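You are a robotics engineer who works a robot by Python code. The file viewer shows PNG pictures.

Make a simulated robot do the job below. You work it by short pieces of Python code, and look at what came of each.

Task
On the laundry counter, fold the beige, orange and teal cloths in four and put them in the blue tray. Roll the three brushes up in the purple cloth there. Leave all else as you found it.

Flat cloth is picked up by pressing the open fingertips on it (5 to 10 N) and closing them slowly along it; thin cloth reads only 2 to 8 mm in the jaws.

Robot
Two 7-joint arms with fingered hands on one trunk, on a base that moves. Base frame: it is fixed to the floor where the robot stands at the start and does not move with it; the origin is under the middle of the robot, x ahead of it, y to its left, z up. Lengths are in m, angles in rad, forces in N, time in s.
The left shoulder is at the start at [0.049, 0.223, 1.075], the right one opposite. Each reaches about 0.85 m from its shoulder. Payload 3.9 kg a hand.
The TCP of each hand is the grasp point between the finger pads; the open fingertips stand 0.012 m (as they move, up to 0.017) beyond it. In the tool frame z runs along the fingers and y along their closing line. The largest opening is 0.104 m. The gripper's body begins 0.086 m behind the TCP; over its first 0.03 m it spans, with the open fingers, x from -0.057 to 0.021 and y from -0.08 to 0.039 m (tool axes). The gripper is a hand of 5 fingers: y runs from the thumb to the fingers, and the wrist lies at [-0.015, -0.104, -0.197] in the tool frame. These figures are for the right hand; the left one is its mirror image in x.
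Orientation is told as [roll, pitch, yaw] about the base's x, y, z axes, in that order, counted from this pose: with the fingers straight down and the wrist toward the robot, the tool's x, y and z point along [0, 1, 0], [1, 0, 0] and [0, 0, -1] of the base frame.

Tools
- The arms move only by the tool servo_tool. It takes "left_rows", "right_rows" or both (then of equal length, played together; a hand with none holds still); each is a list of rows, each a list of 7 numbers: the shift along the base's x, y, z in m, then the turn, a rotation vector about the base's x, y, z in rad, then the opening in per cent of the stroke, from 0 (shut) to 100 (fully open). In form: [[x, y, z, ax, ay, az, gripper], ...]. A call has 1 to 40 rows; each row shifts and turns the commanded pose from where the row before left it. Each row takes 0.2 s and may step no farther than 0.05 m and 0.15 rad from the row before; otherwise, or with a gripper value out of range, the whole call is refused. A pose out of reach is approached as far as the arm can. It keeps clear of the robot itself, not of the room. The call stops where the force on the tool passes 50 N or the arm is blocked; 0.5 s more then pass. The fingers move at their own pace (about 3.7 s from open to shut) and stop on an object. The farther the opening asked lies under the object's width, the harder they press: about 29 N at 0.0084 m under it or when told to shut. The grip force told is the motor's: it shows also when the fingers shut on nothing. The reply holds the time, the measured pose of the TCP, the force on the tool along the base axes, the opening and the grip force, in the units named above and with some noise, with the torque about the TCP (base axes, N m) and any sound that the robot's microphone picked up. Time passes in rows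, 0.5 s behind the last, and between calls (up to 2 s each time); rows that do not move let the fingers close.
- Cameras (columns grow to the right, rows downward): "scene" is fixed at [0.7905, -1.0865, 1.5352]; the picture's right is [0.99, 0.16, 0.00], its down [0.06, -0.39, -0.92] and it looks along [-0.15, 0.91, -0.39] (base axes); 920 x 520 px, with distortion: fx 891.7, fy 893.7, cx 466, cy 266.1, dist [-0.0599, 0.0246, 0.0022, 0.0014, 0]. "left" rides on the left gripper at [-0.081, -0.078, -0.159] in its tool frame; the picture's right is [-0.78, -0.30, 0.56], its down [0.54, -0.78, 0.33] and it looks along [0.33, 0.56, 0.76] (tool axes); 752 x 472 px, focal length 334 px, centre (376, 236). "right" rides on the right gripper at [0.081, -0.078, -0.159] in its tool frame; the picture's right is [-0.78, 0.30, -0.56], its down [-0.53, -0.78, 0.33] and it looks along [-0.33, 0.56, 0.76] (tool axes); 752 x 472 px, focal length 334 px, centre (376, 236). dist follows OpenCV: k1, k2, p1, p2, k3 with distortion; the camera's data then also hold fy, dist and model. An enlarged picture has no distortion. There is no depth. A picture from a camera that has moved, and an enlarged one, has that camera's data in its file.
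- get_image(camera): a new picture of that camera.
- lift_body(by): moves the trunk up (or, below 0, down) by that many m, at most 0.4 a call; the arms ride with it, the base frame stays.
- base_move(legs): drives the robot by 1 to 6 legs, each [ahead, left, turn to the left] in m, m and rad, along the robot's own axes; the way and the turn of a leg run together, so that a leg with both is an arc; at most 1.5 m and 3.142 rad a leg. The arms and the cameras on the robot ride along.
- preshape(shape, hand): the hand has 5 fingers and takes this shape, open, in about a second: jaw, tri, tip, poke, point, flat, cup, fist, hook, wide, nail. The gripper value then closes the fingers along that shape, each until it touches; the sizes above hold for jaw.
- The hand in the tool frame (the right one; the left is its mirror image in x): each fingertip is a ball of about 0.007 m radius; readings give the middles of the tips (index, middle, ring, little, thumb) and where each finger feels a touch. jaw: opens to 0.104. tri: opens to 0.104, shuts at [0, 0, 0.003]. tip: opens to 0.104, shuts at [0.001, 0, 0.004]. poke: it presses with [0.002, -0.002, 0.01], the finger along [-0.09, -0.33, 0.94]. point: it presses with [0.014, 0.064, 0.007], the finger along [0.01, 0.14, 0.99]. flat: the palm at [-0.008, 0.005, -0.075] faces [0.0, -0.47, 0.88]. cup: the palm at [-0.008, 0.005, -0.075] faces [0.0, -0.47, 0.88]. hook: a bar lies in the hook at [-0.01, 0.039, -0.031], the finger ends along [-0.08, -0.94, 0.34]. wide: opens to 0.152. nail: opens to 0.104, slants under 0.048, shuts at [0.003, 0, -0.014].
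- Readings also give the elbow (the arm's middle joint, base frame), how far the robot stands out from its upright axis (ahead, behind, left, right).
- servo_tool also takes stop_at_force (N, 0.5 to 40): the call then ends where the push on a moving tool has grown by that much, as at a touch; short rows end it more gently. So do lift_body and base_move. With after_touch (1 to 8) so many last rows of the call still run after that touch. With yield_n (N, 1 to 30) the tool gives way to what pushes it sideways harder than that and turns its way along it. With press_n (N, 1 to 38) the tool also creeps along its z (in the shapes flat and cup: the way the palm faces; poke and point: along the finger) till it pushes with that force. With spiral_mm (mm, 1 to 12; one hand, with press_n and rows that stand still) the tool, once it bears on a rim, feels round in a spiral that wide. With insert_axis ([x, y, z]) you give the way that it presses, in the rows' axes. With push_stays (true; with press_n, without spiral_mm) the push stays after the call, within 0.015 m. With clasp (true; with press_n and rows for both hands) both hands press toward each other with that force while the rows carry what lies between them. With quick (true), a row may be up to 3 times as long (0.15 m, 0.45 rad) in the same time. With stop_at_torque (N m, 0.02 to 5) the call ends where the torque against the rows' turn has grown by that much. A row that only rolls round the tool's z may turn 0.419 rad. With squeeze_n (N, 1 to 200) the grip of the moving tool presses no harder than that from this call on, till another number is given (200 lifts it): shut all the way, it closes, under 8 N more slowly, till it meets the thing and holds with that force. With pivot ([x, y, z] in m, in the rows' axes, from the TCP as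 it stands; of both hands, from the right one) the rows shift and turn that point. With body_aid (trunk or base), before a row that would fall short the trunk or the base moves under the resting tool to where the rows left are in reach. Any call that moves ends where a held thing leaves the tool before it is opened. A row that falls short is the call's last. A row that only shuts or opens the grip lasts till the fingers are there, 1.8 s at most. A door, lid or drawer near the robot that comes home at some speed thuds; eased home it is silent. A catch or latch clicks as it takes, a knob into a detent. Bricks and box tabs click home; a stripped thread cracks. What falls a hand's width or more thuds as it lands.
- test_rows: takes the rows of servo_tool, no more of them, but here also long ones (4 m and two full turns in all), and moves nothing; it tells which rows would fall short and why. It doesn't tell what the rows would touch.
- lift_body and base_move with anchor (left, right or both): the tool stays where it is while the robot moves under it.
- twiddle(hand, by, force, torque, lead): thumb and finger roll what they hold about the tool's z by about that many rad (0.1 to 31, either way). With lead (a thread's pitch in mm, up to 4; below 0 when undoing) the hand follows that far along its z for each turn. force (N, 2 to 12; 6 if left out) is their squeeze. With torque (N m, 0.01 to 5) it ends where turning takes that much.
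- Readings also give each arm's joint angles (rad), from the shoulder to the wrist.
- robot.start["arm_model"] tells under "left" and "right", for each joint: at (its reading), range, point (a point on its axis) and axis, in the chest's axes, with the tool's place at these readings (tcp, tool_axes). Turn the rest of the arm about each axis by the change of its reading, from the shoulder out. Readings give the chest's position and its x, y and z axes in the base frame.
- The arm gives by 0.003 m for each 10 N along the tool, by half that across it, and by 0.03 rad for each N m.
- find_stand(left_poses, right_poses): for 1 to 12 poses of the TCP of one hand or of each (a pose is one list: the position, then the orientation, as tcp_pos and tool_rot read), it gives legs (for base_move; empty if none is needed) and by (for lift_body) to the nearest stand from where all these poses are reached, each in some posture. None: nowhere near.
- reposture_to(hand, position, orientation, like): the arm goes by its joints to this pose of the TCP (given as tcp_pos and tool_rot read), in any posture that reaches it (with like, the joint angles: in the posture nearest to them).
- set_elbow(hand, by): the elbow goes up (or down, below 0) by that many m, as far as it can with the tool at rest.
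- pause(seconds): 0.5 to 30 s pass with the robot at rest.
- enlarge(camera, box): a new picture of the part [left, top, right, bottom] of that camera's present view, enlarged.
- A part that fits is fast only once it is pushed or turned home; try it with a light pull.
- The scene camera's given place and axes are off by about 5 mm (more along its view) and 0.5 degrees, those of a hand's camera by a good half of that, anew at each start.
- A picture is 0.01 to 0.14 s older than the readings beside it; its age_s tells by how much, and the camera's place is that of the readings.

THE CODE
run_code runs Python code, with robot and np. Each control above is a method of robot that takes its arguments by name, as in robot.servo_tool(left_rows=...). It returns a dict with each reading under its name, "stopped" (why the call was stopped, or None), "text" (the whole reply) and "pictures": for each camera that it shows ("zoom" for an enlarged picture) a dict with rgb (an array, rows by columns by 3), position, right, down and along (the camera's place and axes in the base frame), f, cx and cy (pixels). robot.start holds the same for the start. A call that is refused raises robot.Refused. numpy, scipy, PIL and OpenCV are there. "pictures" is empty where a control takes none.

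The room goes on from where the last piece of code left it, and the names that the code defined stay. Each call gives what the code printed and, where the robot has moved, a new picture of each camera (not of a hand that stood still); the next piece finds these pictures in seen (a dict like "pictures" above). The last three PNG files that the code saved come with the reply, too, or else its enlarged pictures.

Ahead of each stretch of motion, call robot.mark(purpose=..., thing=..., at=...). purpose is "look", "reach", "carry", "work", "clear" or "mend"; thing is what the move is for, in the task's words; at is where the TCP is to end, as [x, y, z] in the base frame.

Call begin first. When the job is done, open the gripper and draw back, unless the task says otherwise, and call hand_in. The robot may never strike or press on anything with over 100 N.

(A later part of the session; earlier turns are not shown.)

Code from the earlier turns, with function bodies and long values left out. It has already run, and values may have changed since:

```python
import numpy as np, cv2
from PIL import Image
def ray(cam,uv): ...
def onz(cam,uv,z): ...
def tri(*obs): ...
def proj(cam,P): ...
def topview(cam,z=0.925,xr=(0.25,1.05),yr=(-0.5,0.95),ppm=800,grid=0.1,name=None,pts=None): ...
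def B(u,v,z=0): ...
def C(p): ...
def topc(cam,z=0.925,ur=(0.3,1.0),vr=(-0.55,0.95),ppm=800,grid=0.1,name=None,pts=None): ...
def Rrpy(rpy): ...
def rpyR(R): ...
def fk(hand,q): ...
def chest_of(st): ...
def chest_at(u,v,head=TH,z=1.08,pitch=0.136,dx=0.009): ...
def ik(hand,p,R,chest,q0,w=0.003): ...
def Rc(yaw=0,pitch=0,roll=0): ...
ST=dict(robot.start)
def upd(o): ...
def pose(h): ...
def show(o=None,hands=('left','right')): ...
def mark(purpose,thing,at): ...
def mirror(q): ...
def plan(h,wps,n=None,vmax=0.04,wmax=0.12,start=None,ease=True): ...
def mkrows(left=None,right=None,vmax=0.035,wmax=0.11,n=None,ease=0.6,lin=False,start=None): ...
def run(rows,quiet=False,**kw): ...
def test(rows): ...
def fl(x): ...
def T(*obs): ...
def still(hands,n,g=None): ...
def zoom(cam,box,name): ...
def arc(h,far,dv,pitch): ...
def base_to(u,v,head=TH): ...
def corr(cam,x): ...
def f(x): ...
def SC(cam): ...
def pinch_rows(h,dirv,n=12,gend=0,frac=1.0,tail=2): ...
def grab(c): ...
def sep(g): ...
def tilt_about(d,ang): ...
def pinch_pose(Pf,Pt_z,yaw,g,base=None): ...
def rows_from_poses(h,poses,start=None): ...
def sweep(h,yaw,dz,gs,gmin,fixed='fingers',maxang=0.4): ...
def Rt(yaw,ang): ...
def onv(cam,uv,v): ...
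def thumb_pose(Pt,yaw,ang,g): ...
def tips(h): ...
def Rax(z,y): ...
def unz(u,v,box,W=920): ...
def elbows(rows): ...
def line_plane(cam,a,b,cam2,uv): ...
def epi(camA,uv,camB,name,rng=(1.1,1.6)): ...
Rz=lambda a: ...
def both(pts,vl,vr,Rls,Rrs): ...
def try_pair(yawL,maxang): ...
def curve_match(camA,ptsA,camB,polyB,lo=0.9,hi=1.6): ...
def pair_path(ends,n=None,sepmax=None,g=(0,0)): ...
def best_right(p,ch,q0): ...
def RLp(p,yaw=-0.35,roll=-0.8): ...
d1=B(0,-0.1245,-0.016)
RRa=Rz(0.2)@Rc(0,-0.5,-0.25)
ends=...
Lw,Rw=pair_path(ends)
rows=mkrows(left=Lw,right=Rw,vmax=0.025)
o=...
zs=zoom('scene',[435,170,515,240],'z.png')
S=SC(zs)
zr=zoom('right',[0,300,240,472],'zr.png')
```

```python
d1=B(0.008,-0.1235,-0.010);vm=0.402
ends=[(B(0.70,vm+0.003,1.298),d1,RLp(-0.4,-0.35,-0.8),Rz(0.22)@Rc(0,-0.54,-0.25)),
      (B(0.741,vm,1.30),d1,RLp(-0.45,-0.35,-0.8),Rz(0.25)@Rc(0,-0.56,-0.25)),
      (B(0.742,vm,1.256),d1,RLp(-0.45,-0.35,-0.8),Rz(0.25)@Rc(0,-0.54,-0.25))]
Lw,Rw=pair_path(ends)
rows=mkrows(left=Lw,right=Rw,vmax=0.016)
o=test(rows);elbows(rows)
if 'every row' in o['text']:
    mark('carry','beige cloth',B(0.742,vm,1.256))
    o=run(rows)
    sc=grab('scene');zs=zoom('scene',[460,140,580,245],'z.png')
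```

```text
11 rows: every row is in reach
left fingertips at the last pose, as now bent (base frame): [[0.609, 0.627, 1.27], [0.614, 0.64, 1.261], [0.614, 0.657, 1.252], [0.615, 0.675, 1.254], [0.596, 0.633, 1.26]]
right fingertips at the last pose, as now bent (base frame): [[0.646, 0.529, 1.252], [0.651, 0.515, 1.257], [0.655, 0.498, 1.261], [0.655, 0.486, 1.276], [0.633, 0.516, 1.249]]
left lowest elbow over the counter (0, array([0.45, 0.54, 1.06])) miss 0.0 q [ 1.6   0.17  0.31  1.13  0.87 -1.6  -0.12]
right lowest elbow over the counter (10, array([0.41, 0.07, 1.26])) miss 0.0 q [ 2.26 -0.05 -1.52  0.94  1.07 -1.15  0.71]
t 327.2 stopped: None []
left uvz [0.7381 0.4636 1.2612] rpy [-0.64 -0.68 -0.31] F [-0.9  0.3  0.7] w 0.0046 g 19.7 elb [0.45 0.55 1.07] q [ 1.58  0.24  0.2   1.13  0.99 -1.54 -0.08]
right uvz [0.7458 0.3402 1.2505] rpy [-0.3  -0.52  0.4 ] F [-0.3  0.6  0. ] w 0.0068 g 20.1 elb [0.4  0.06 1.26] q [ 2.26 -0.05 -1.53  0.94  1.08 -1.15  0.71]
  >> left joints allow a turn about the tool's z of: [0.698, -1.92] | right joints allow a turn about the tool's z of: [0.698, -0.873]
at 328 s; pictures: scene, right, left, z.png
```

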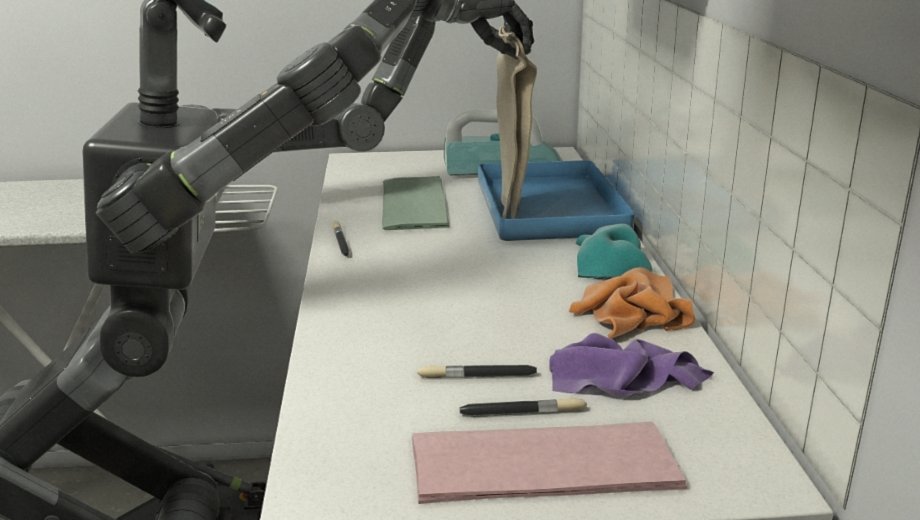

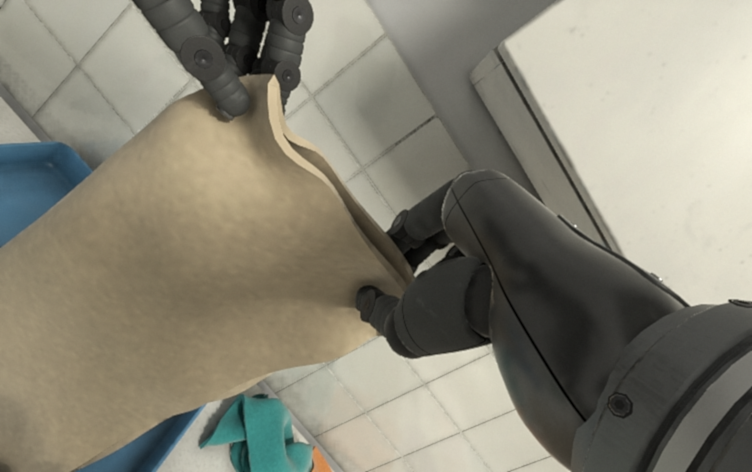

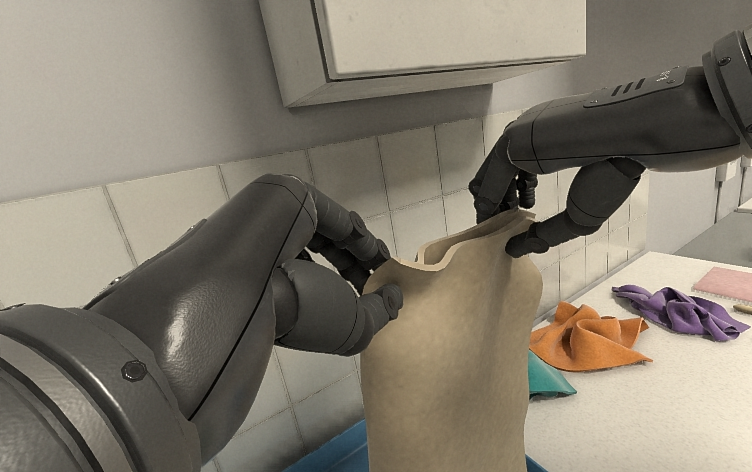

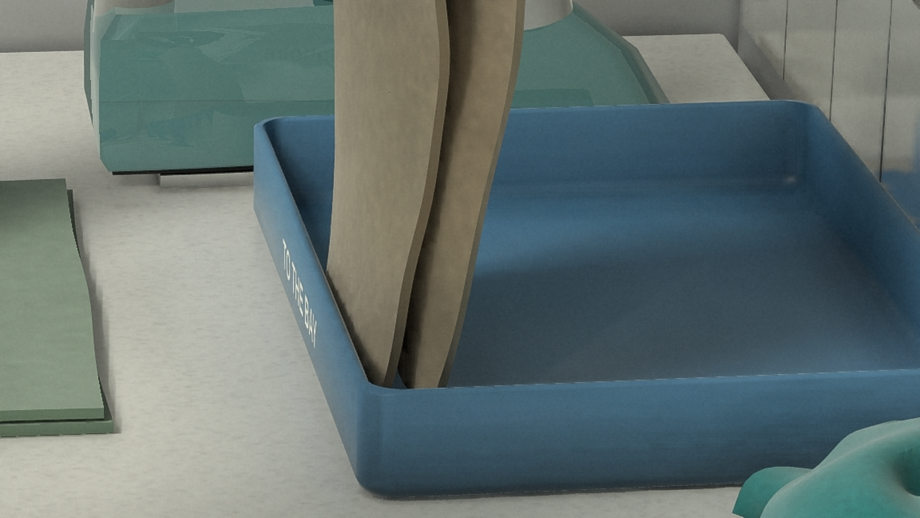

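```python
ends=[(B(0.76,vm,1.240),d1,RLp(-0.48,-0.35,-0.78),Rz(0.25)@Rc(0,-0.56,-0.25)),
      (B(0.793,vm,1.218),d1,RLp(-0.58,-0.33,-0.72),Rz(0.25)@Rc(0,-0.66,-0.27)),
      (B(0.828,vm,1.183),d1,RLp(-0.72,-0.3,-0.63),Rz(0.24)@Rc(0,-0.78,-0.3)),
      (B(0.862,vm,1.135),B(0.004,-0.1235,-0.008),RLp(-0.85,-0.27,-0.55),Rz(0.22)@Rc(0,-0.9,-0.33)),
      (B(0.862,vm,1.09),B(0.0,-0.1235,-0.005),RLp(-0.75,-0.35,-0.5),Rz(0.25)@Rc(0,-0.8,-0.3)),
      (B(0.825,vm,1.055),B(0,-0.1235,-0.002),RLp(-0.5,-0.5,-0.45),Rz(0.3)@Rc(0,-0.5,-0.25)),
      (B(0.795,vm,1.025),B(0,-0.1235,0),RLp(-0.3,-0.6,-0.4),Rz(0.28)@Rc(0,-0.33,-0.15))]
Lw,Rw=pair_path(ends)
rows=mkrows(left=Lw,right=Rw,vmax=0.016)
o=test(rows);elbows(rows)
```

```text
23 rows: every row is in reach
left fingertips at the last pose, as now bent (base frame): [[0.664, 0.638, 1.028], [0.67, 0.654, 1.025], [0.669, 0.673, 1.024], [0.671, 0.689, 1.033], [0.65, 0.647, 1.024]]
right fingertips at the last pose, as now bent (base frame): [[0.693, 0.542, 1.025], [0.699, 0.527, 1.028], [0.704, 0.51, 1.031], [0.707, 0.498, 1.046], [0.681, 0.529, 1.025]]
left lowest elbow over the counter (22, array([0.43, 0.56, 0.98])) miss 0.0 q [ 1.28  0.24  0.05  1.07  0.91 -1.43 -0.55]
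right lowest elbow over the counter (14, array([0.45, 0.06, 1.15])) miss 0.0 q [ 1.9  -0.04 -1.63  0.94  0.99 -1.    0.83]
at 331 s; pictures: scene
```

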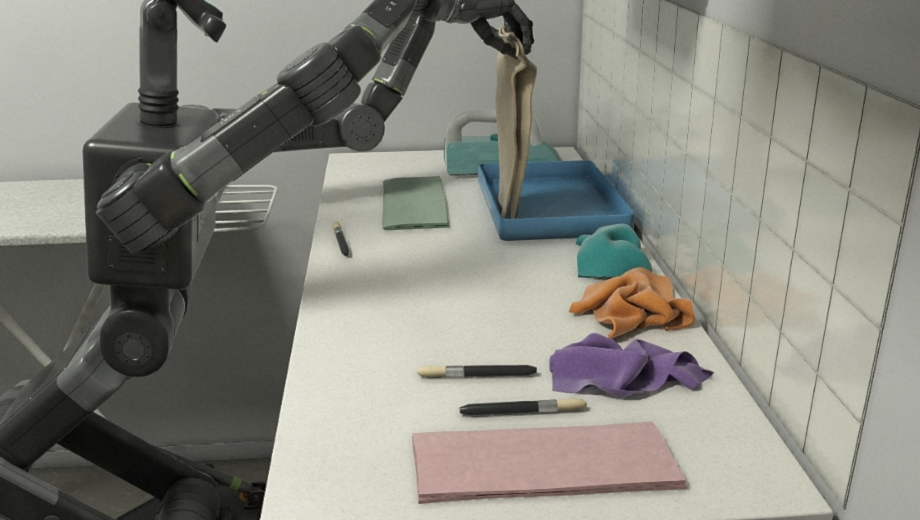

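```python
mark('work','beige cloth',B(0.795,vm,1.025))
o=upd(robot.set_elbow(hand='left',by=0.10));show(o,['left'])
Lw,Rw=pair_path(ends)
rows=mkrows(left=Lw,right=Rw,vmax=0.016)
o=test(rows);elbows(rows)
if 'every row' in o['text']:
    o=run(rows)
    sc=grab('scene');L=grab('left');Rr_=grab('right');zs=zoom('scene',[470,110,650,250],'z.png')
```

```text
t 332.7 stopped: None []
left uvz [0.7377 0.4639 1.2607] rpy [-0.64 -0.68 -0.31] F [-1.  -0.3  0.5] w 0.0046 g 20.1 elb [0.44 0.43 1.17] q [ 1.92 -0.19  1.16  1.13 -0.01 -1.83 -0.6 ]
23 rows: every row is in reach
left fingertips at the last pose, as now bent (base frame): [[0.665, 0.638, 1.029], [0.67, 0.654, 1.025], [0.67, 0.673, 1.024], [0.672, 0.689, 1.033], [0.65, 0.647, 1.024]]
right fingertips at the last pose, as now bent (base frame): [[0.694, 0.542, 1.024], [0.7, 0.528, 1.028], [0.705, 0.511, 1.031], [0.708, 0.499, 1.045], [0.682, 0.529, 1.024]]
left lowest elbow over the counter (22, array([0.45, 0.42, 1.05])) miss 0.0 q [ 1.55 -0.21  1.05  1.07 -0.06 -1.68 -1.07]
right lowest elbow over the counter (14, array([0.45, 0.06, 1.15])) miss 0.0 q [ 1.9  -0.05 -1.63  0.93  0.99 -1.    0.83]
t 338.6 stopped: None []
left uvz [0.7954 0.4633 1.0256] rpy [-0.16 -0.48 -0.63] F [-1.  -1.5  1.4] w 0.004 g 20.4 elb [0.44 0.52 0.98] q [ 1.3   0.12  0.26  1.08  0.71 -1.53 -0.65]
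right uvz [0.7956 0.3406 1.0247] rpy [-0.15 -0.33  0.33] F [-0.3  2.4 -0.9] w 0.007 g 20.9 elb [0.45 0.06 1.15] q [ 1.88 -0.04 -1.58  0.94  0.96 -1.02  0.82]
  >> left joints allow a turn about the tool's z of: [0.524, -2.269] | right joints allow a turn about the tool's z of: [0.698, -0.873]
at 339 s; pictures: scene, right, left, z.png
```

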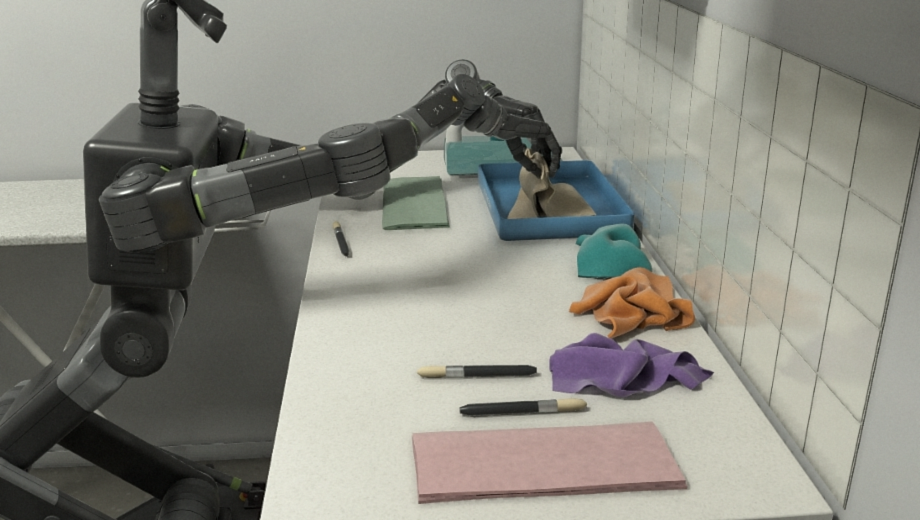

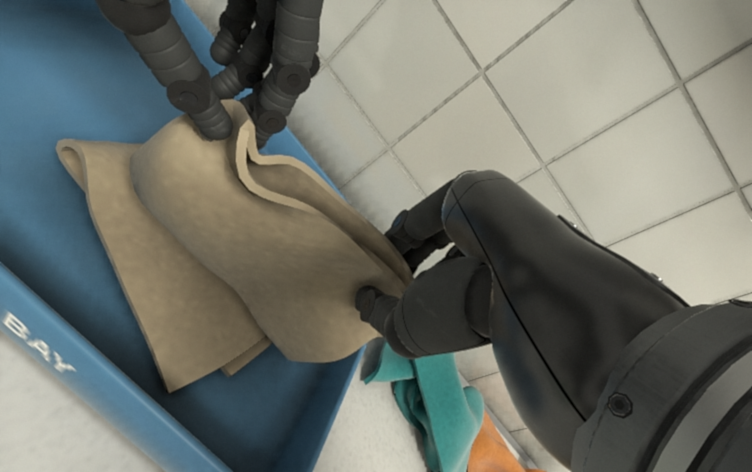

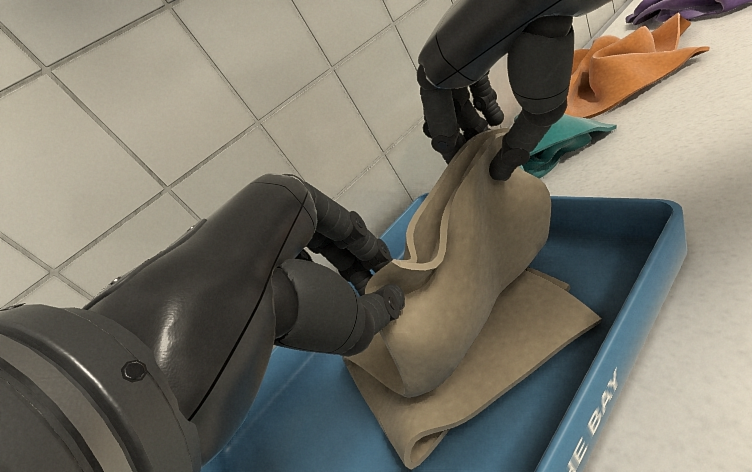

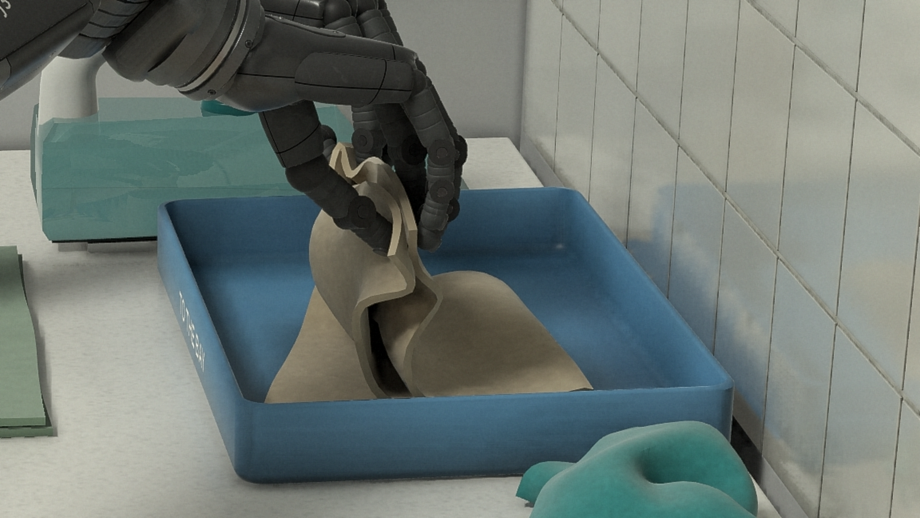

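```python
print('inner',T((Rr_,(168,391)),(L,(601,320))))
print('outer',T((Rr_,(228,376)),(L,(569,285))))
print('closed',T((Rr_,(58,145)),(L,(408,468))))
S=SC(zs);print('fold right',[np.round(onv(S,(592,389),v_),3) for v_ in (0.31,0.33)],'fold left',[np.round(onv(S,(495,277),v_),3) for v_ in (0.47,0.49)])
print('held apex',T((Rr_,(238,103)),(L,(393,262))))
print(tips('left'),tips('right'))
topc(L,0.925,(0.68,0.97),(0.26,0.62),2000,0.02,'t.png');
```

```text
inner (array([0.7348, 0.3739, 0.9235]), [0.0001, 0.0001])
outer (array([0.7629, 0.3538, 0.925 ]), [0.0006, 0.0006])
closed (array([0.7833, 0.5211, 0.9338]), [0.0003, 0.0003])
fold right [array([0.895, 0.31 , 0.946]), array([0.9  , 0.33 , 0.939])] fold left [array([0.878, 0.47 , 0.954]), array([0.883, 0.49 , 0.948])]
held apex (array([0.7737, 0.4537, 1.0524]), [0.0018, 0.0018])
[[0.8042 0.4489 1.0298]
 [0.8119 0.4637 1.0249]
 [0.8172 0.4816 1.024 ]
 [0.8241 0.4963 1.0336]
 [0.7915 0.4618 1.0234]] [[0.8091 0.3489 1.0245]
 [0.8107 0.3337 1.0276]
 [0.8108 0.3161 1.0309]
 [0.8114 0.3034 1.0454]
 [0.7923 0.3396 1.0229]]
at 339 s; pictures: t.png
```

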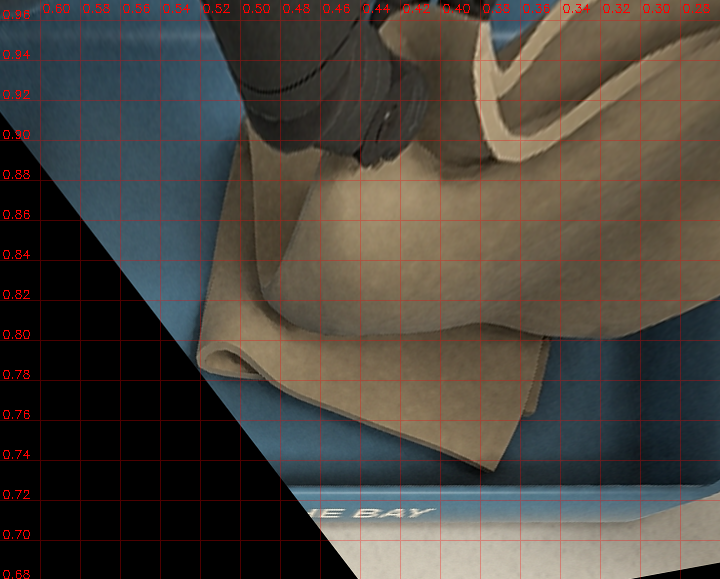

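```python
d2=B(0.022,-0.121,0.0);vm=0.404
RRa=Rz(0.2)@Rc(0,-0.45,-0.22)
ends=[(B(0.815,vm,1.10),B(0.004,-0.1232,0),RLp(-0.5,-0.45,-0.5),Rz(0.27)@Rc(0,-0.52,-0.2)),
      (B(0.785,vm,1.20),B(0.012,-0.1225,0),RLp(-0.45,-0.3,-0.7),Rz(0.25)@Rc(0,-0.55,-0.22)),
      (B(0.745,vm,1.262),d2,RLp(-0.35,-0.2,-0.8),Rz(0.22)@Rc(0,-0.5,-0.22)),
      (B(0.70,vm,1.258),d2,RLp(-0.28,-0.2,-0.8),RRa)]
Lw,Rw=pair_path(ends)
rows=mkrows(left=Lw,right=Rw,vmax=0.022)
o=test(rows);elbows(rows)
if 'every row' in o['text']:
    mark('mend','beige cloth',B(0.70,vm,1.258))
    o=run(rows)
    sc=grab('scene');L=grab('left');Rr_=grab('right');zs=zoom('scene',[440,130,580,245],'z.png')
```

```text
16 rows: every row is in reach
left fingertips at the last pose, as now bent (base frame): [[0.564, 0.617, 1.264], [0.565, 0.63, 1.252], [0.56, 0.645, 1.242], [0.56, 0.664, 1.242], [0.548, 0.621, 1.258]]
right fingertips at the last pose, as now bent (base frame): [[0.613, 0.523, 1.259], [0.617, 0.508, 1.263], [0.62, 0.491, 1.267], [0.621, 0.479, 1.282], [0.599, 0.511, 1.257]]
left lowest elbow over the counter (0, array([0.44, 0.52, 0.98])) miss 0.0 q [ 1.62  0.09  0.39  1.32  0.65 -1.89  0.18]
right lowest elbow over the counter (0, array([0.45, 0.07, 1.15])) miss 0.0 q [ 2.28 -0.08 -1.43  0.94  1.09 -1.33  0.73]
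t 342.5 stopped: None []
left uvz [0.6894 0.4651 1.2568] rpy [-0.75 -0.42 -0.16] F [-0.7 -0.6  0.8] w 0.0036 g 19.7 elb [0.45 0.55 1.07] q [ 1.58  0.23  0.2   1.31  0.87 -1.79  0.29]
right uvz [0.7118 0.3429 1.2579] rpy [-0.24 -0.44  0.31] F [-0.4  0.4 -0.2] w 0.0068 g 20.4 elb [0.4  0.07 1.27] q [ 2.3  -0.08 -1.47  0.93  1.12 -1.31  0.74]
  >> left joints allow a turn about the tool's z of: [1.222, -1.745] | right joints allow a turn about the tool's z of: [0.524, -0.873]
at 344 s; pictures: scene, right, left, z.png
```

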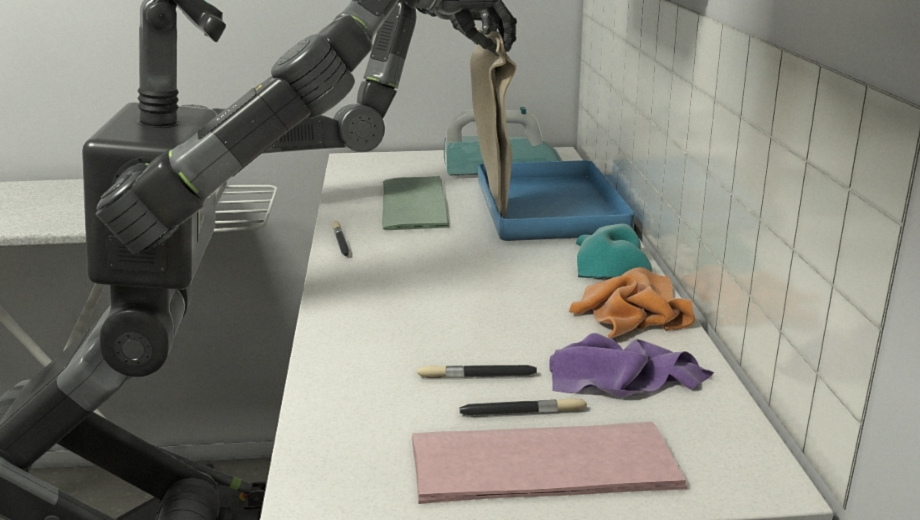

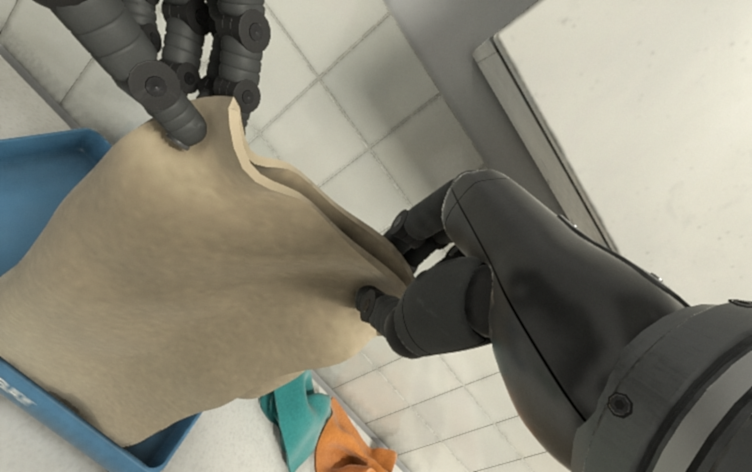

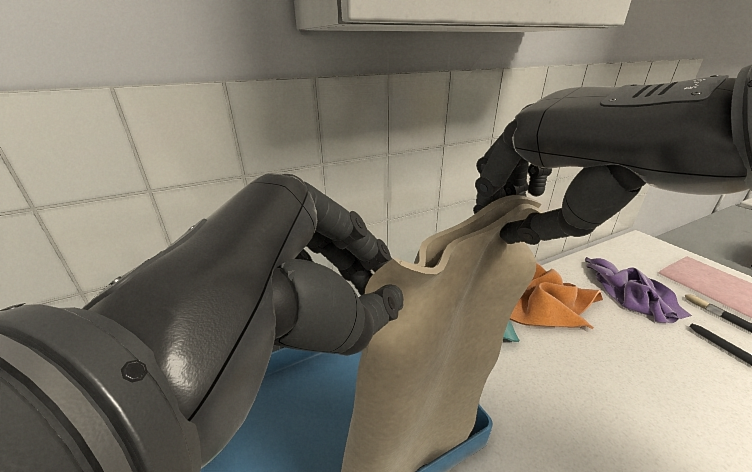

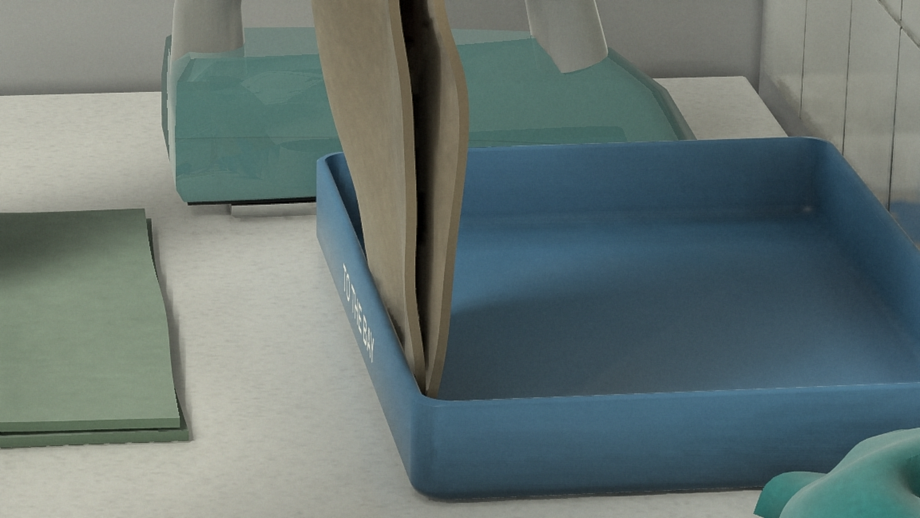

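```python
ends=[(B(0.704,vm,1.243),B(0.022,-0.121,-0.004),RLp(-0.28,-0.2,-0.8),RRa),
      (B(0.735,vm,1.231),B(0.022,-0.121,-0.004),RLp(-0.3,-0.2,-0.8),Rz(0.22)@Rc(0,-0.46,-0.22)),
      (B(0.764,vm,1.209),B(0.02,-0.1213,-0.004),RLp(-0.36,-0.2,-0.78),Rz(0.24)@Rc(0,-0.48,-0.22)),
      (B(0.798,vm,1.175),B(0.014,-0.122,-0.003),RLp(-0.5,-0.22,-0.7),Rz(0.26)@Rc(0,-0.55,-0.24)),
      (B(0.833,vm,1.13),B(0.006,-0.1225,-0.002),RLp(-0.65,-0.27,-0.6),Rz(0.28)@Rc(0,-0.64,-0.26)),
      (B(0.84,vm,1.09),B(0.0,-0.1225,0),RLp(-0.62,-0.35,-0.52),Rz(0.28)@Rc(0,-0.62,-0.26)),
      (B(0.805,vm,1.055),B(0,-0.1225,0),RLp(-0.4,-0.5,-0.45),Rz(0.28)@Rc(0,-0.42,-0.2)),
      (B(0.772,vm,1.025),B(0,-0.1225,0),RLp(-0.22,-0.6,-0.42),Rz(0.25)@Rc(0,-0.28,-0.15))]
Lw,Rw=pair_path(ends)
rows=mkrows(left=Lw,right=Rw,vmax=0.016)
o=test(rows);elbows(rows)
if 'every row' in o['text']:
    mark('work','beige cloth',B(0.772,vm,1.025))
    o=run(rows)
    sc=grab('scene');L=grab('left');Rr_=grab('right');zs=zoom('scene',[470,110,650,250],'z.png')
```

```text
25 rows: every row is in reach
left fingertips at the last pose, as now bent (base frame): [[0.641, 0.633, 1.028], [0.647, 0.649, 1.025], [0.645, 0.668, 1.022], [0.649, 0.684, 1.031], [0.627, 0.643, 1.025]]
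right fingertips at the last pose, as now bent (base frame): [[0.671, 0.538, 1.024], [0.676, 0.523, 1.027], [0.68, 0.507, 1.031], [0.684, 0.495, 1.045], [0.657, 0.525, 1.024]]
left lowest elbow over the counter (24, array([0.43, 0.56, 0.97])) miss 0.0 q [ 1.26  0.24  0.07  1.14  0.9  -1.54 -0.47]
right lowest elbow over the counter (24, array([0.45, 0.06, 1.16])) miss 0.0 q [ 1.92 -0.04 -1.61  1.    1.   -1.11  0.88]
t 349.0 stopped: None []
left uvz [0.7718 0.4651 1.0257] rpy [-0.23 -0.41 -0.59] F [-0.8 -1.4  0.9] w 0.0036 g 20.0 elb [0.42 0.58 0.97] q [ 1.26  0.32 -0.04  1.15  1.01 -1.48 -0.41]
right uvz [0.7708 0.3436 1.025 ] rpy [-0.16 -0.28  0.29] F [-0.2  1.5 -0.5] w 0.007 g 20.1 elb [0.45 0.06 1.16] q [ 1.93 -0.04 -1.62  1.    1.   -1.11  0.89]
  >> left joints allow a turn about the tool's z of: [0.698, -2.443] | right joints allow a turn about the tool's z of: [0.698, -1.047]
at 349 s; pictures: scene, right, left, z.png
```

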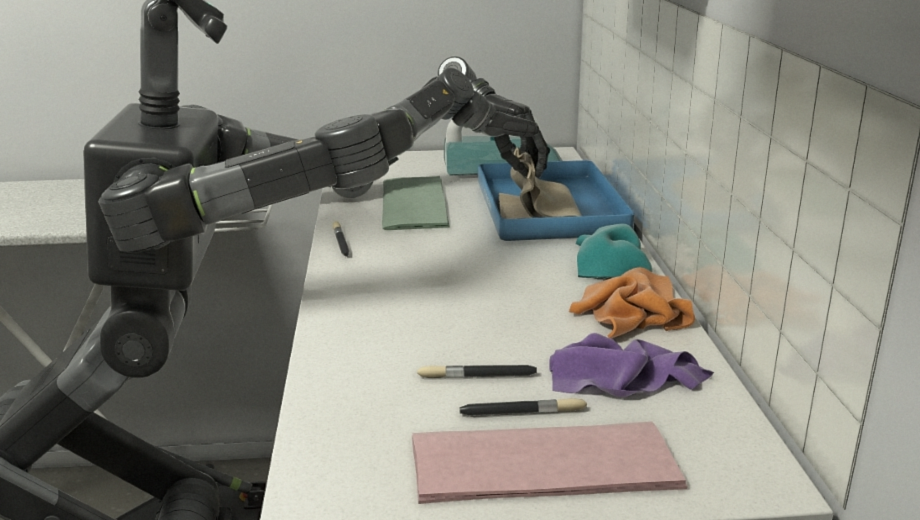

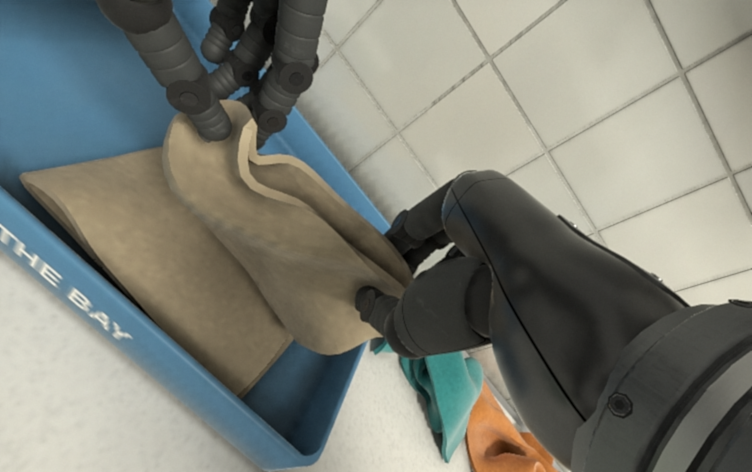

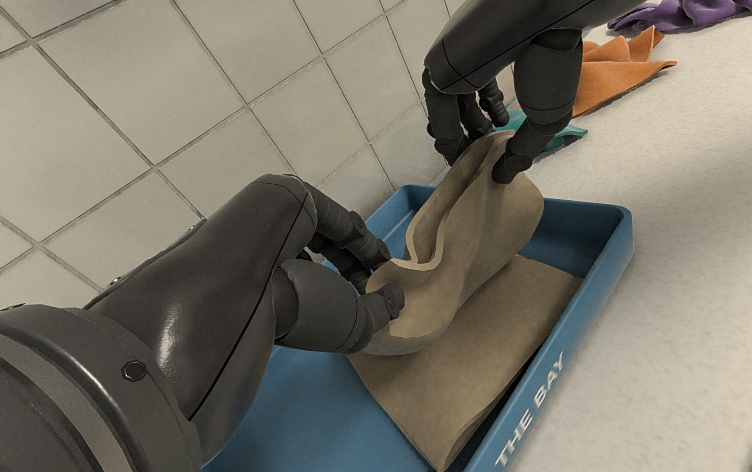

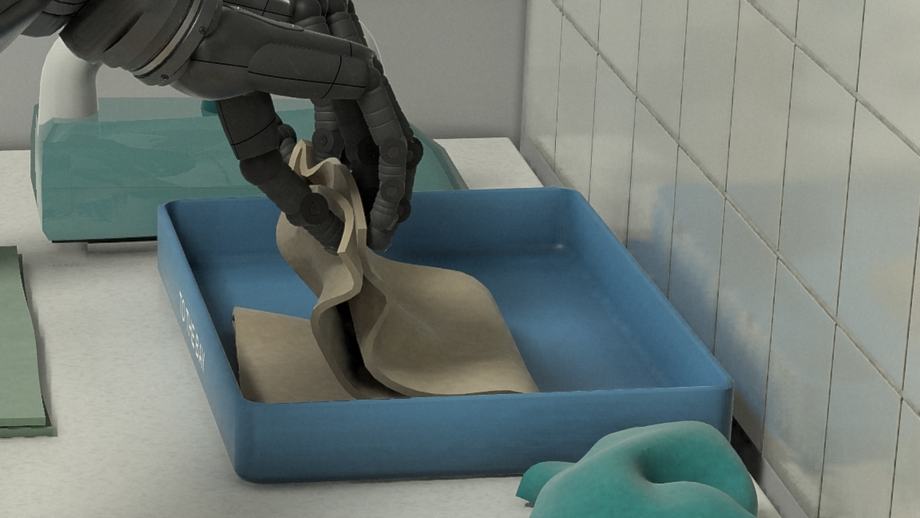

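```python
S=SC(zs)
print('closed',T((Rr_,(22,177)),(S,(235,309))))
print('open at rim', C(onz(Rr_,(241,394),0.924)),C(onz(L,(583,280),0.924)))
print('fold right',[np.round(onv(S,(538,391),v_),3) for v_ in (0.32,0.34)],'fold left',[np.round(onv(S,(485,285),v_),3) for v_ in (0.47,0.49)])
a=topc(L,0.925,(0.68,0.97),(0.26,0.62),1600,0.02);b=topc(Rr_,0.925,(0.68,0.97),(0.26,0.62),1600,0.02)
Image.fromarray(np.hstack([a,b])).save('t.png')
ze=zoom('scene',[300,140,420,230],'z.png')
```

```text
closed (array([0.7389, 0.513 , 0.926 ]), [0.0003, 0.0003])
open at rim [0.732354   0.34152406 0.924     ] [0.72882965 0.34078412 0.924     ]
fold right [array([0.869, 0.32 , 0.943]), array([0.874, 0.34 , 0.935])] fold left [array([0.873, 0.47 , 0.95 ]), array([0.878, 0.49 , 0.943])]
at 349 s; pictures: t.png, z.png
```

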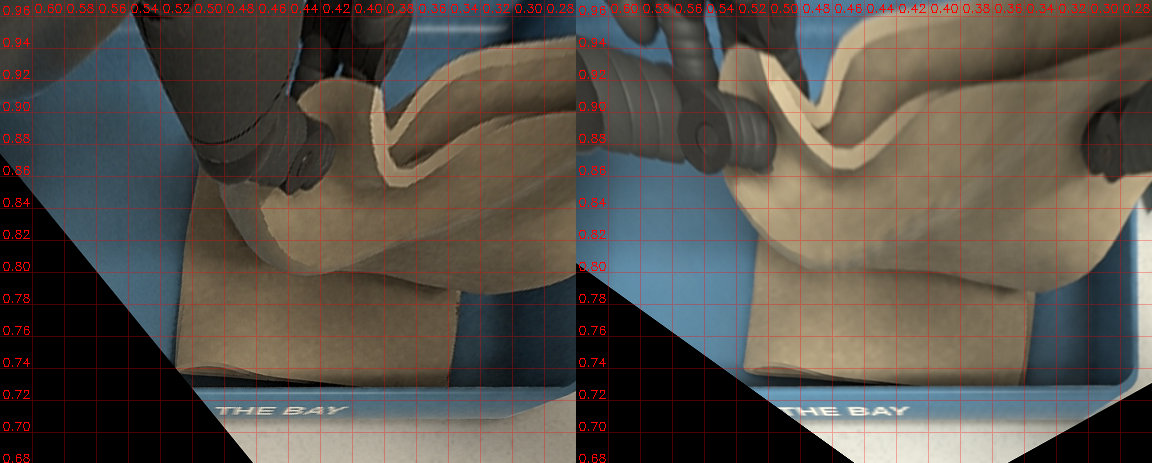

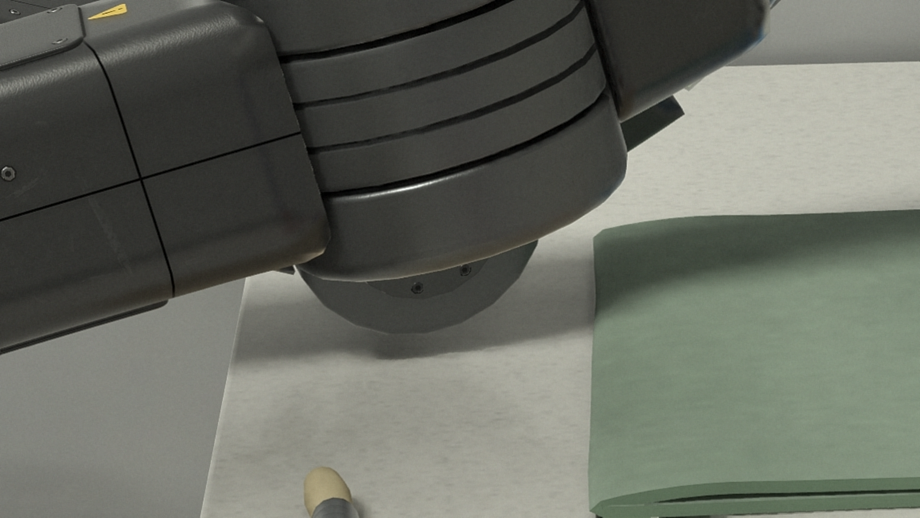

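```python
mark('work','beige cloth',B(0.78,0.428,1.01))
o=upd(robot.lift_body(by=0.045));show(o);print(C(ST['chest position']))
dd=B(0,-0.1222,0)
ends=[(B(0.825,0.408,1.098),dd,RLp(-0.6,-0.4,-0.5),Rz(0.28)@Rc(0,-0.62,-0.25)),
      (B(0.872,0.41,1.10),dd,RLp(-0.95,-0.28,-0.48),Rz(0.26)@Rc(0,-0.95,-0.3)),
      (B(0.878,0.412,1.062),dd,RLp(-0.95,-0.3,-0.45),Rz(0.28)@Rc(0,-0.92,-0.3)),
      (B(0.84,0.418,1.043),B(-0.003,-0.1222,0),RLp(-0.62,-0.5,-0.42),Rz(0.32)@Rc(0,-0.6,-0.22)),
      (B(0.785,0.428,1.012),B(-0.008,-0.122,0),RLp(-0.25,-0.85,-0.35),Rz(0.32)@Rc(0,-0.32,-0.12))]
Lw,Rw=pair_path(ends)
rows=mkrows(left=Lw,right=Rw,vmax=0.016)
o=test(rows);elbows(rows)
if 'every row' in o['text']:
    o=run(rows)
    sc=grab('scene');L=grab('left');Rr_=grab('right');zs=zoom('scene',[470,110,650,250],'z.png')
```

```text
t 350.4 stopped: None []
left uvz [0.7728 0.4643 1.069 ] rpy [-0.23 -0.42 -0.6 ] F [-0.8 -1.4  0.6] w 0.0036 g 20.0 elb [0.41 0.58 1.03] q [ 1.25  0.33 -0.1   1.06  1.05 -1.42 -0.44]
right uvz [0.772  0.3434 1.0677] rpy [-0.15 -0.27  0.29] F [-0.6  1.3 -0.9] w 0.007 g 19.5 elb [0.43 0.1  1.12] q [ 1.55 -0.16 -0.95  0.9   0.44 -1.3   0.56]
[0.07913436 0.25322726 1.1362    ]
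19 rows: every row is in reach
left fingertips at the last pose, as now bent (base frame): [[0.647, 0.659, 1.015], [0.656, 0.674, 1.014], [0.66, 0.692, 1.015], [0.666, 0.706, 1.027], [0.636, 0.671, 1.012]]
right fingertips at the last pose, as now bent (base frame): [[0.673, 0.564, 1.014], [0.679, 0.55, 1.017], [0.684, 0.533, 1.019], [0.688, 0.521, 1.034], [0.66, 0.55, 1.013]]
left lowest elbow over the counter (9, array([0.41, 0.53, 1.  ])) miss 0.0 q [ 1.29  0.34 -0.1   0.77  1.15 -1.4  -0.94]
right lowest elbow over the counter (9, array([0.43, 0.1 , 1.07])) miss 0.0 q [ 1.44 -0.17 -0.98  0.89  0.4  -1.12  0.56]
t 355.3 stopped: None []
left uvz [0.788  0.4898 1.0143] rpy [-0.04 -0.42 -0.89] F [-0.9 -1.9  1.4] w 0.0036 g 19.9 elb [0.41 0.58 1.05] q [ 1.29  0.34 -0.11  0.77  1.16 -1.4  -0.93]
right uvz [0.7805 0.367  1.0141] rpy [-0.13 -0.32  0.36] F [ 0.2  2.  -1. ] w 0.007 g 19.6 elb [0.44 0.08 1.15] q [ 1.68 -0.09 -1.49  0.9   0.8  -0.97  0.81]
  >> left joints allow a turn about the tool's z of: [0.175, -2.618] | right joints allow a turn about the tool's z of: [0.698, -0.873]
at 355 s; pictures: scene, right, left, z.png
```

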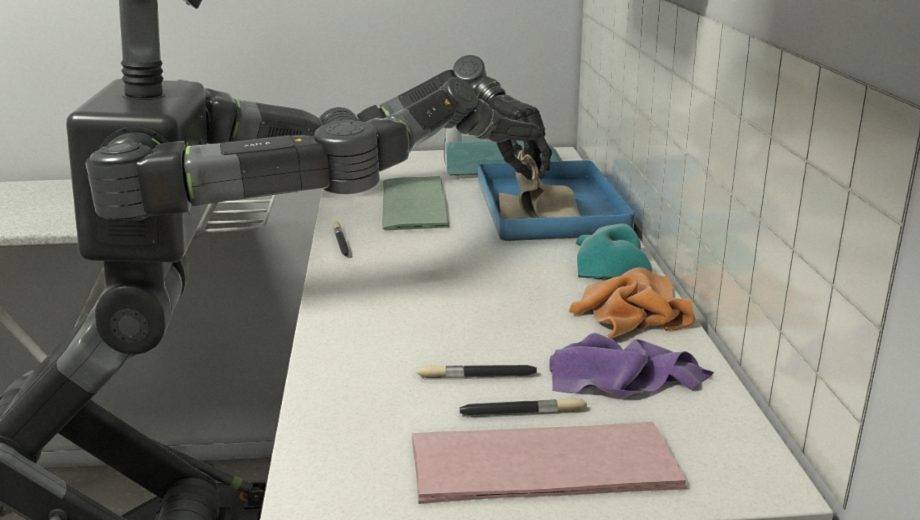

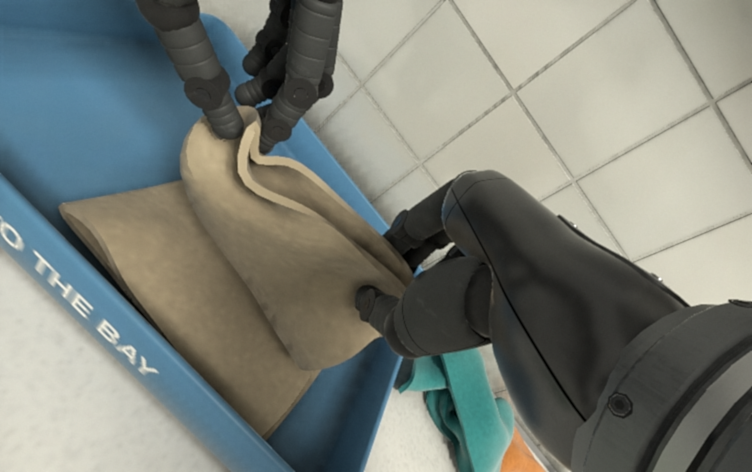

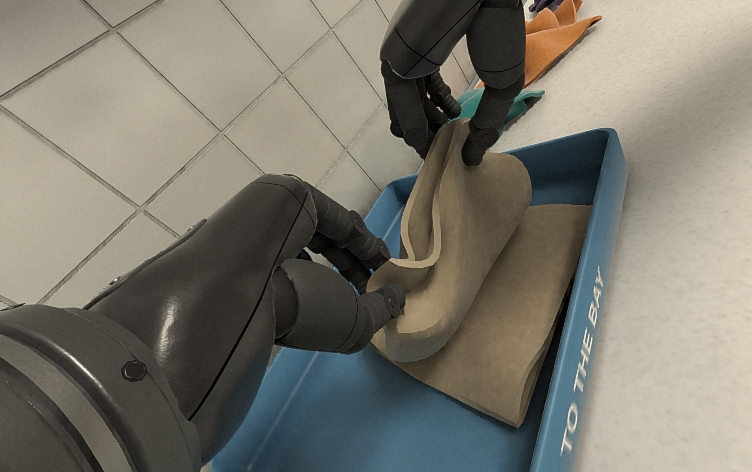

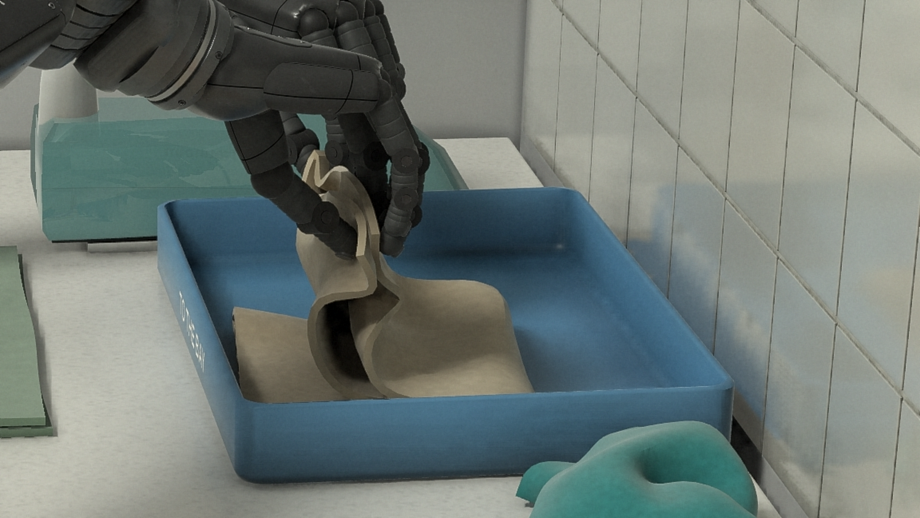

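```python
dd=B(0,-0.122,0)
ends=[(B(0.815,0.415,1.10),dd,RLp(-0.55,-0.5,-0.45),Rz(0.3)@Rc(0,-0.55,-0.22)),
      (B(0.842,0.41,1.168),dd,RLp(-0.8,-0.3,-0.52),Rz(0.27)@Rc(0,-0.8,-0.28)),
      (B(0.88,0.41,1.13),dd,RLp(-1.0,-0.22,-0.42),Rz(0.28)@Rc(0,-1.0,-0.28)),
      (B(0.897,0.41,1.095),dd,RLp(-1.05,-0.2,-0.36),Rz(0.32)@Rc(0,-1.02,-0.26)),
      (B(0.893,0.412,1.066),dd,RLp(-1.0,-0.22,-0.36),Rz(0.32)@Rc(0,-0.98,-0.26)),
      (B(0.85,0.418,1.05),B(-0.003,-0.122,0),RLp(-0.68,-0.45,-0.4),Rz(0.32)@Rc(0,-0.66,-0.22)),
      (B(0.79,0.428,1.015),B(-0.008,-0.1218,0),RLp(-0.28,-0.8,-0.35),Rz(0.32)@Rc(0,-0.35,-0.12))]
Lw,Rw=pair_path(ends)
rows=mkrows(left=Lw,right=Rw,vmax=0.018)
o=test(rows);elbows(rows)
if 'every row' in o['text']:
    o=run(rows)
    sc=grab('scene');L=grab('left');Rr_=grab('right');zs=zoom('scene',[470,110,650,250],'z.png')
```

```text
27 rows: every row is in reach
left fingertips at the last pose, as now bent (base frame): [[0.655, 0.66, 1.017], [0.662, 0.675, 1.015], [0.665, 0.694, 1.016], [0.67, 0.708, 1.027], [0.642, 0.671, 1.013]]
right fingertips at the last pose, as now bent (base frame): [[0.678, 0.566, 1.015], [0.684, 0.551, 1.018], [0.689, 0.535, 1.02], [0.693, 0.522, 1.035], [0.666, 0.552, 1.015]]
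left lowest elbow over the counter (17, array([0.41, 0.53, 0.99])) miss 0.0 q [ 1.27  0.34 -0.1   0.81  1.14 -1.36 -0.9 ]
right lowest elbow over the counter (16, array([0.44, 0.1 , 1.1 ])) miss 0.0001 q [ 1.65 -0.09 -1.46  0.89  0.75 -0.96  0.81]
t 361.2 stopped: None []
left uvz [0.7941 0.4888 1.0148] rpy [-0.03 -0.44 -0.84] F [-0.6 -1.6  0.9] w 0.0038 g 20.1 elb [0.41 0.58 1.04] q [ 1.27  0.34 -0.12  0.82  1.15 -1.36 -0.9 ]
right uvz [0.7856 0.3669 1.015 ] rpy [-0.13 -0.35  0.36] F [-0.3  1.7 -0.8] w 0.007 g 20.5 elb [0.44 0.08 1.15] q [ 1.68 -0.09 -1.5   0.9   0.78 -0.95  0.84]
  >> left joints allow a turn about the tool's z of: [0.175, -2.443] | right joints allow a turn about the tool's z of: [0.698, -0.873]
at 361 s; pictures: scene, right, left, z.png
```

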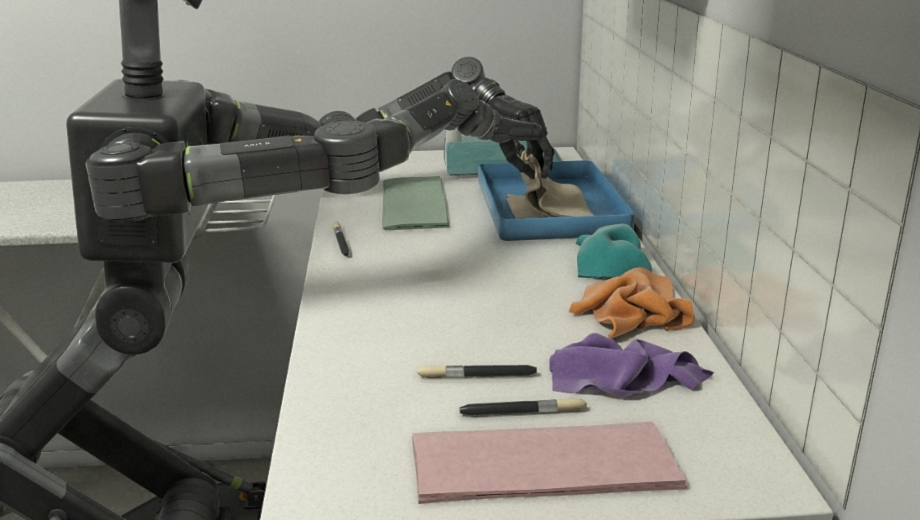

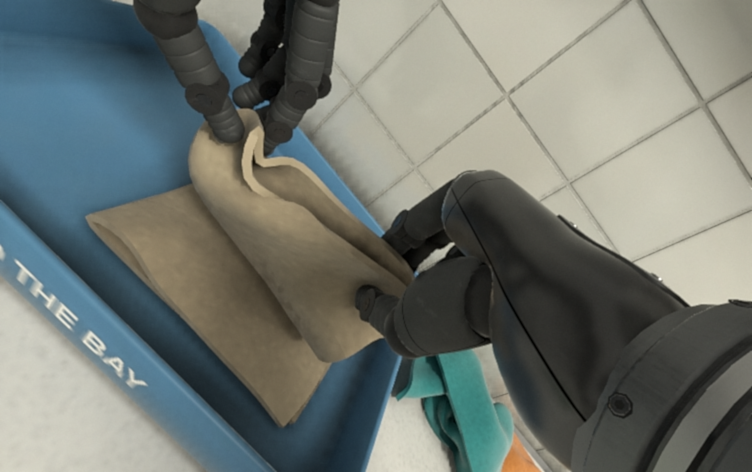

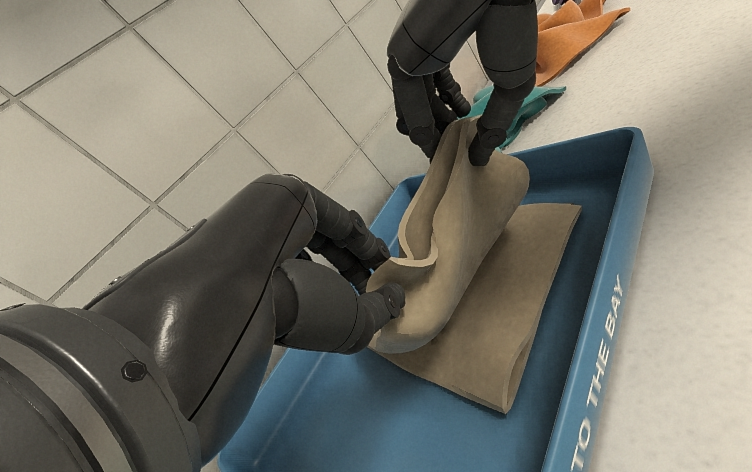

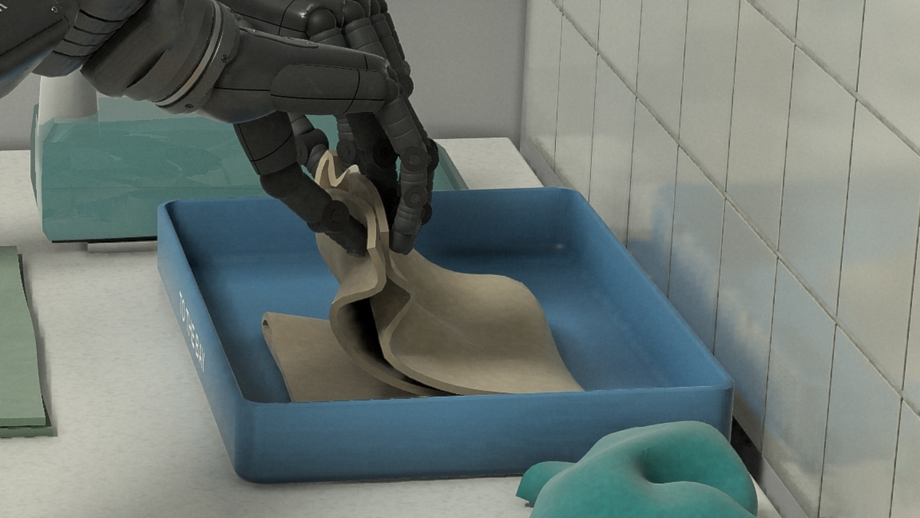

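```python
S=SC(zs)
c=T((Rr_,(87,218)),(L,(505,413)),(S,(265,315)));op=T((Rr_,(281,428)),(L,(581,206)));print(c,op)
print('fold right',[np.round(onv(S,(585,390),v_),3) for v_ in (0.32,0.34)],'fold left',[np.round(onv(S,(525,287),v_),3) for v_ in (0.47,0.49)])
c=c[0];op=op[0]
e=(op-c);e[2]=0;e/=np.linalg.norm(e);n_=np.array([-e[1],e[0],0]);n_*=np.sign(n_[0])
gl=c+e*0.024+n_*0.020;gr=gl+e*0.121+n_*0.006
print(gl,gr)
Lw=[(B(gl[0]+0.004,gl[1],0.99),RLp(-0.2,-1.0,-0.35),0),(B(gl[0],gl[1],0.962),RLp(-0.15,-1.2,-0.35),0)]
Rw=[(B(gr[0]+0.004,gr[1],0.99),Rz(0.25)@Rc(0,-0.4,-0.12),0),(B(gr[0],gr[1],0.962),Rz(0.2)@Rc(0,-0.42,-0.12),0)]
rows=mkrows(left=Lw,right=Rw,vmax=0.012)
o=test(rows);elbows(rows)
```

```text
(array([0.7541, 0.504 , 0.9248]), [0.0007, 0.0006, 0.001]) (array([0.7502, 0.3362, 0.9232]), [0.0004, 0.0004])
fold right [array([0.894, 0.32 , 0.942]), array([0.899, 0.34 , 0.935])] fold left [array([0.896, 0.47 , 0.948]), array([0.901, 0.49 , 0.941])]
[0.77353694 0.47954177 0.9248    ] [0.77672381 0.35843502 0.9248    ]
6 rows: every row is in reach
left fingertips at the last pose, as now bent (base frame): [[0.632, 0.643, 0.963], [0.644, 0.655, 0.962], [0.653, 0.671, 0.964], [0.663, 0.681, 0.976], [0.624, 0.658, 0.96]]
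right fingertips at the last pose, as now bent (base frame): [[0.673, 0.555, 0.963], [0.677, 0.539, 0.966], [0.681, 0.522, 0.968], [0.682, 0.509, 0.982], [0.66, 0.543, 0.961]]
left lowest elbow over the counter (0, array([0.41, 0.58, 1.04])) miss 0.0008 q [ 1.52  0.28 -0.16  0.17  1.22 -1.5  -1.5 ]
right lowest elbow over the counter (5, array([0.44, 0.07, 1.11])) miss 0.0 q [ 1.58 -0.06 -1.58  1.02  0.53 -1.01  1.14]
at 361 s; pictures: scene
```

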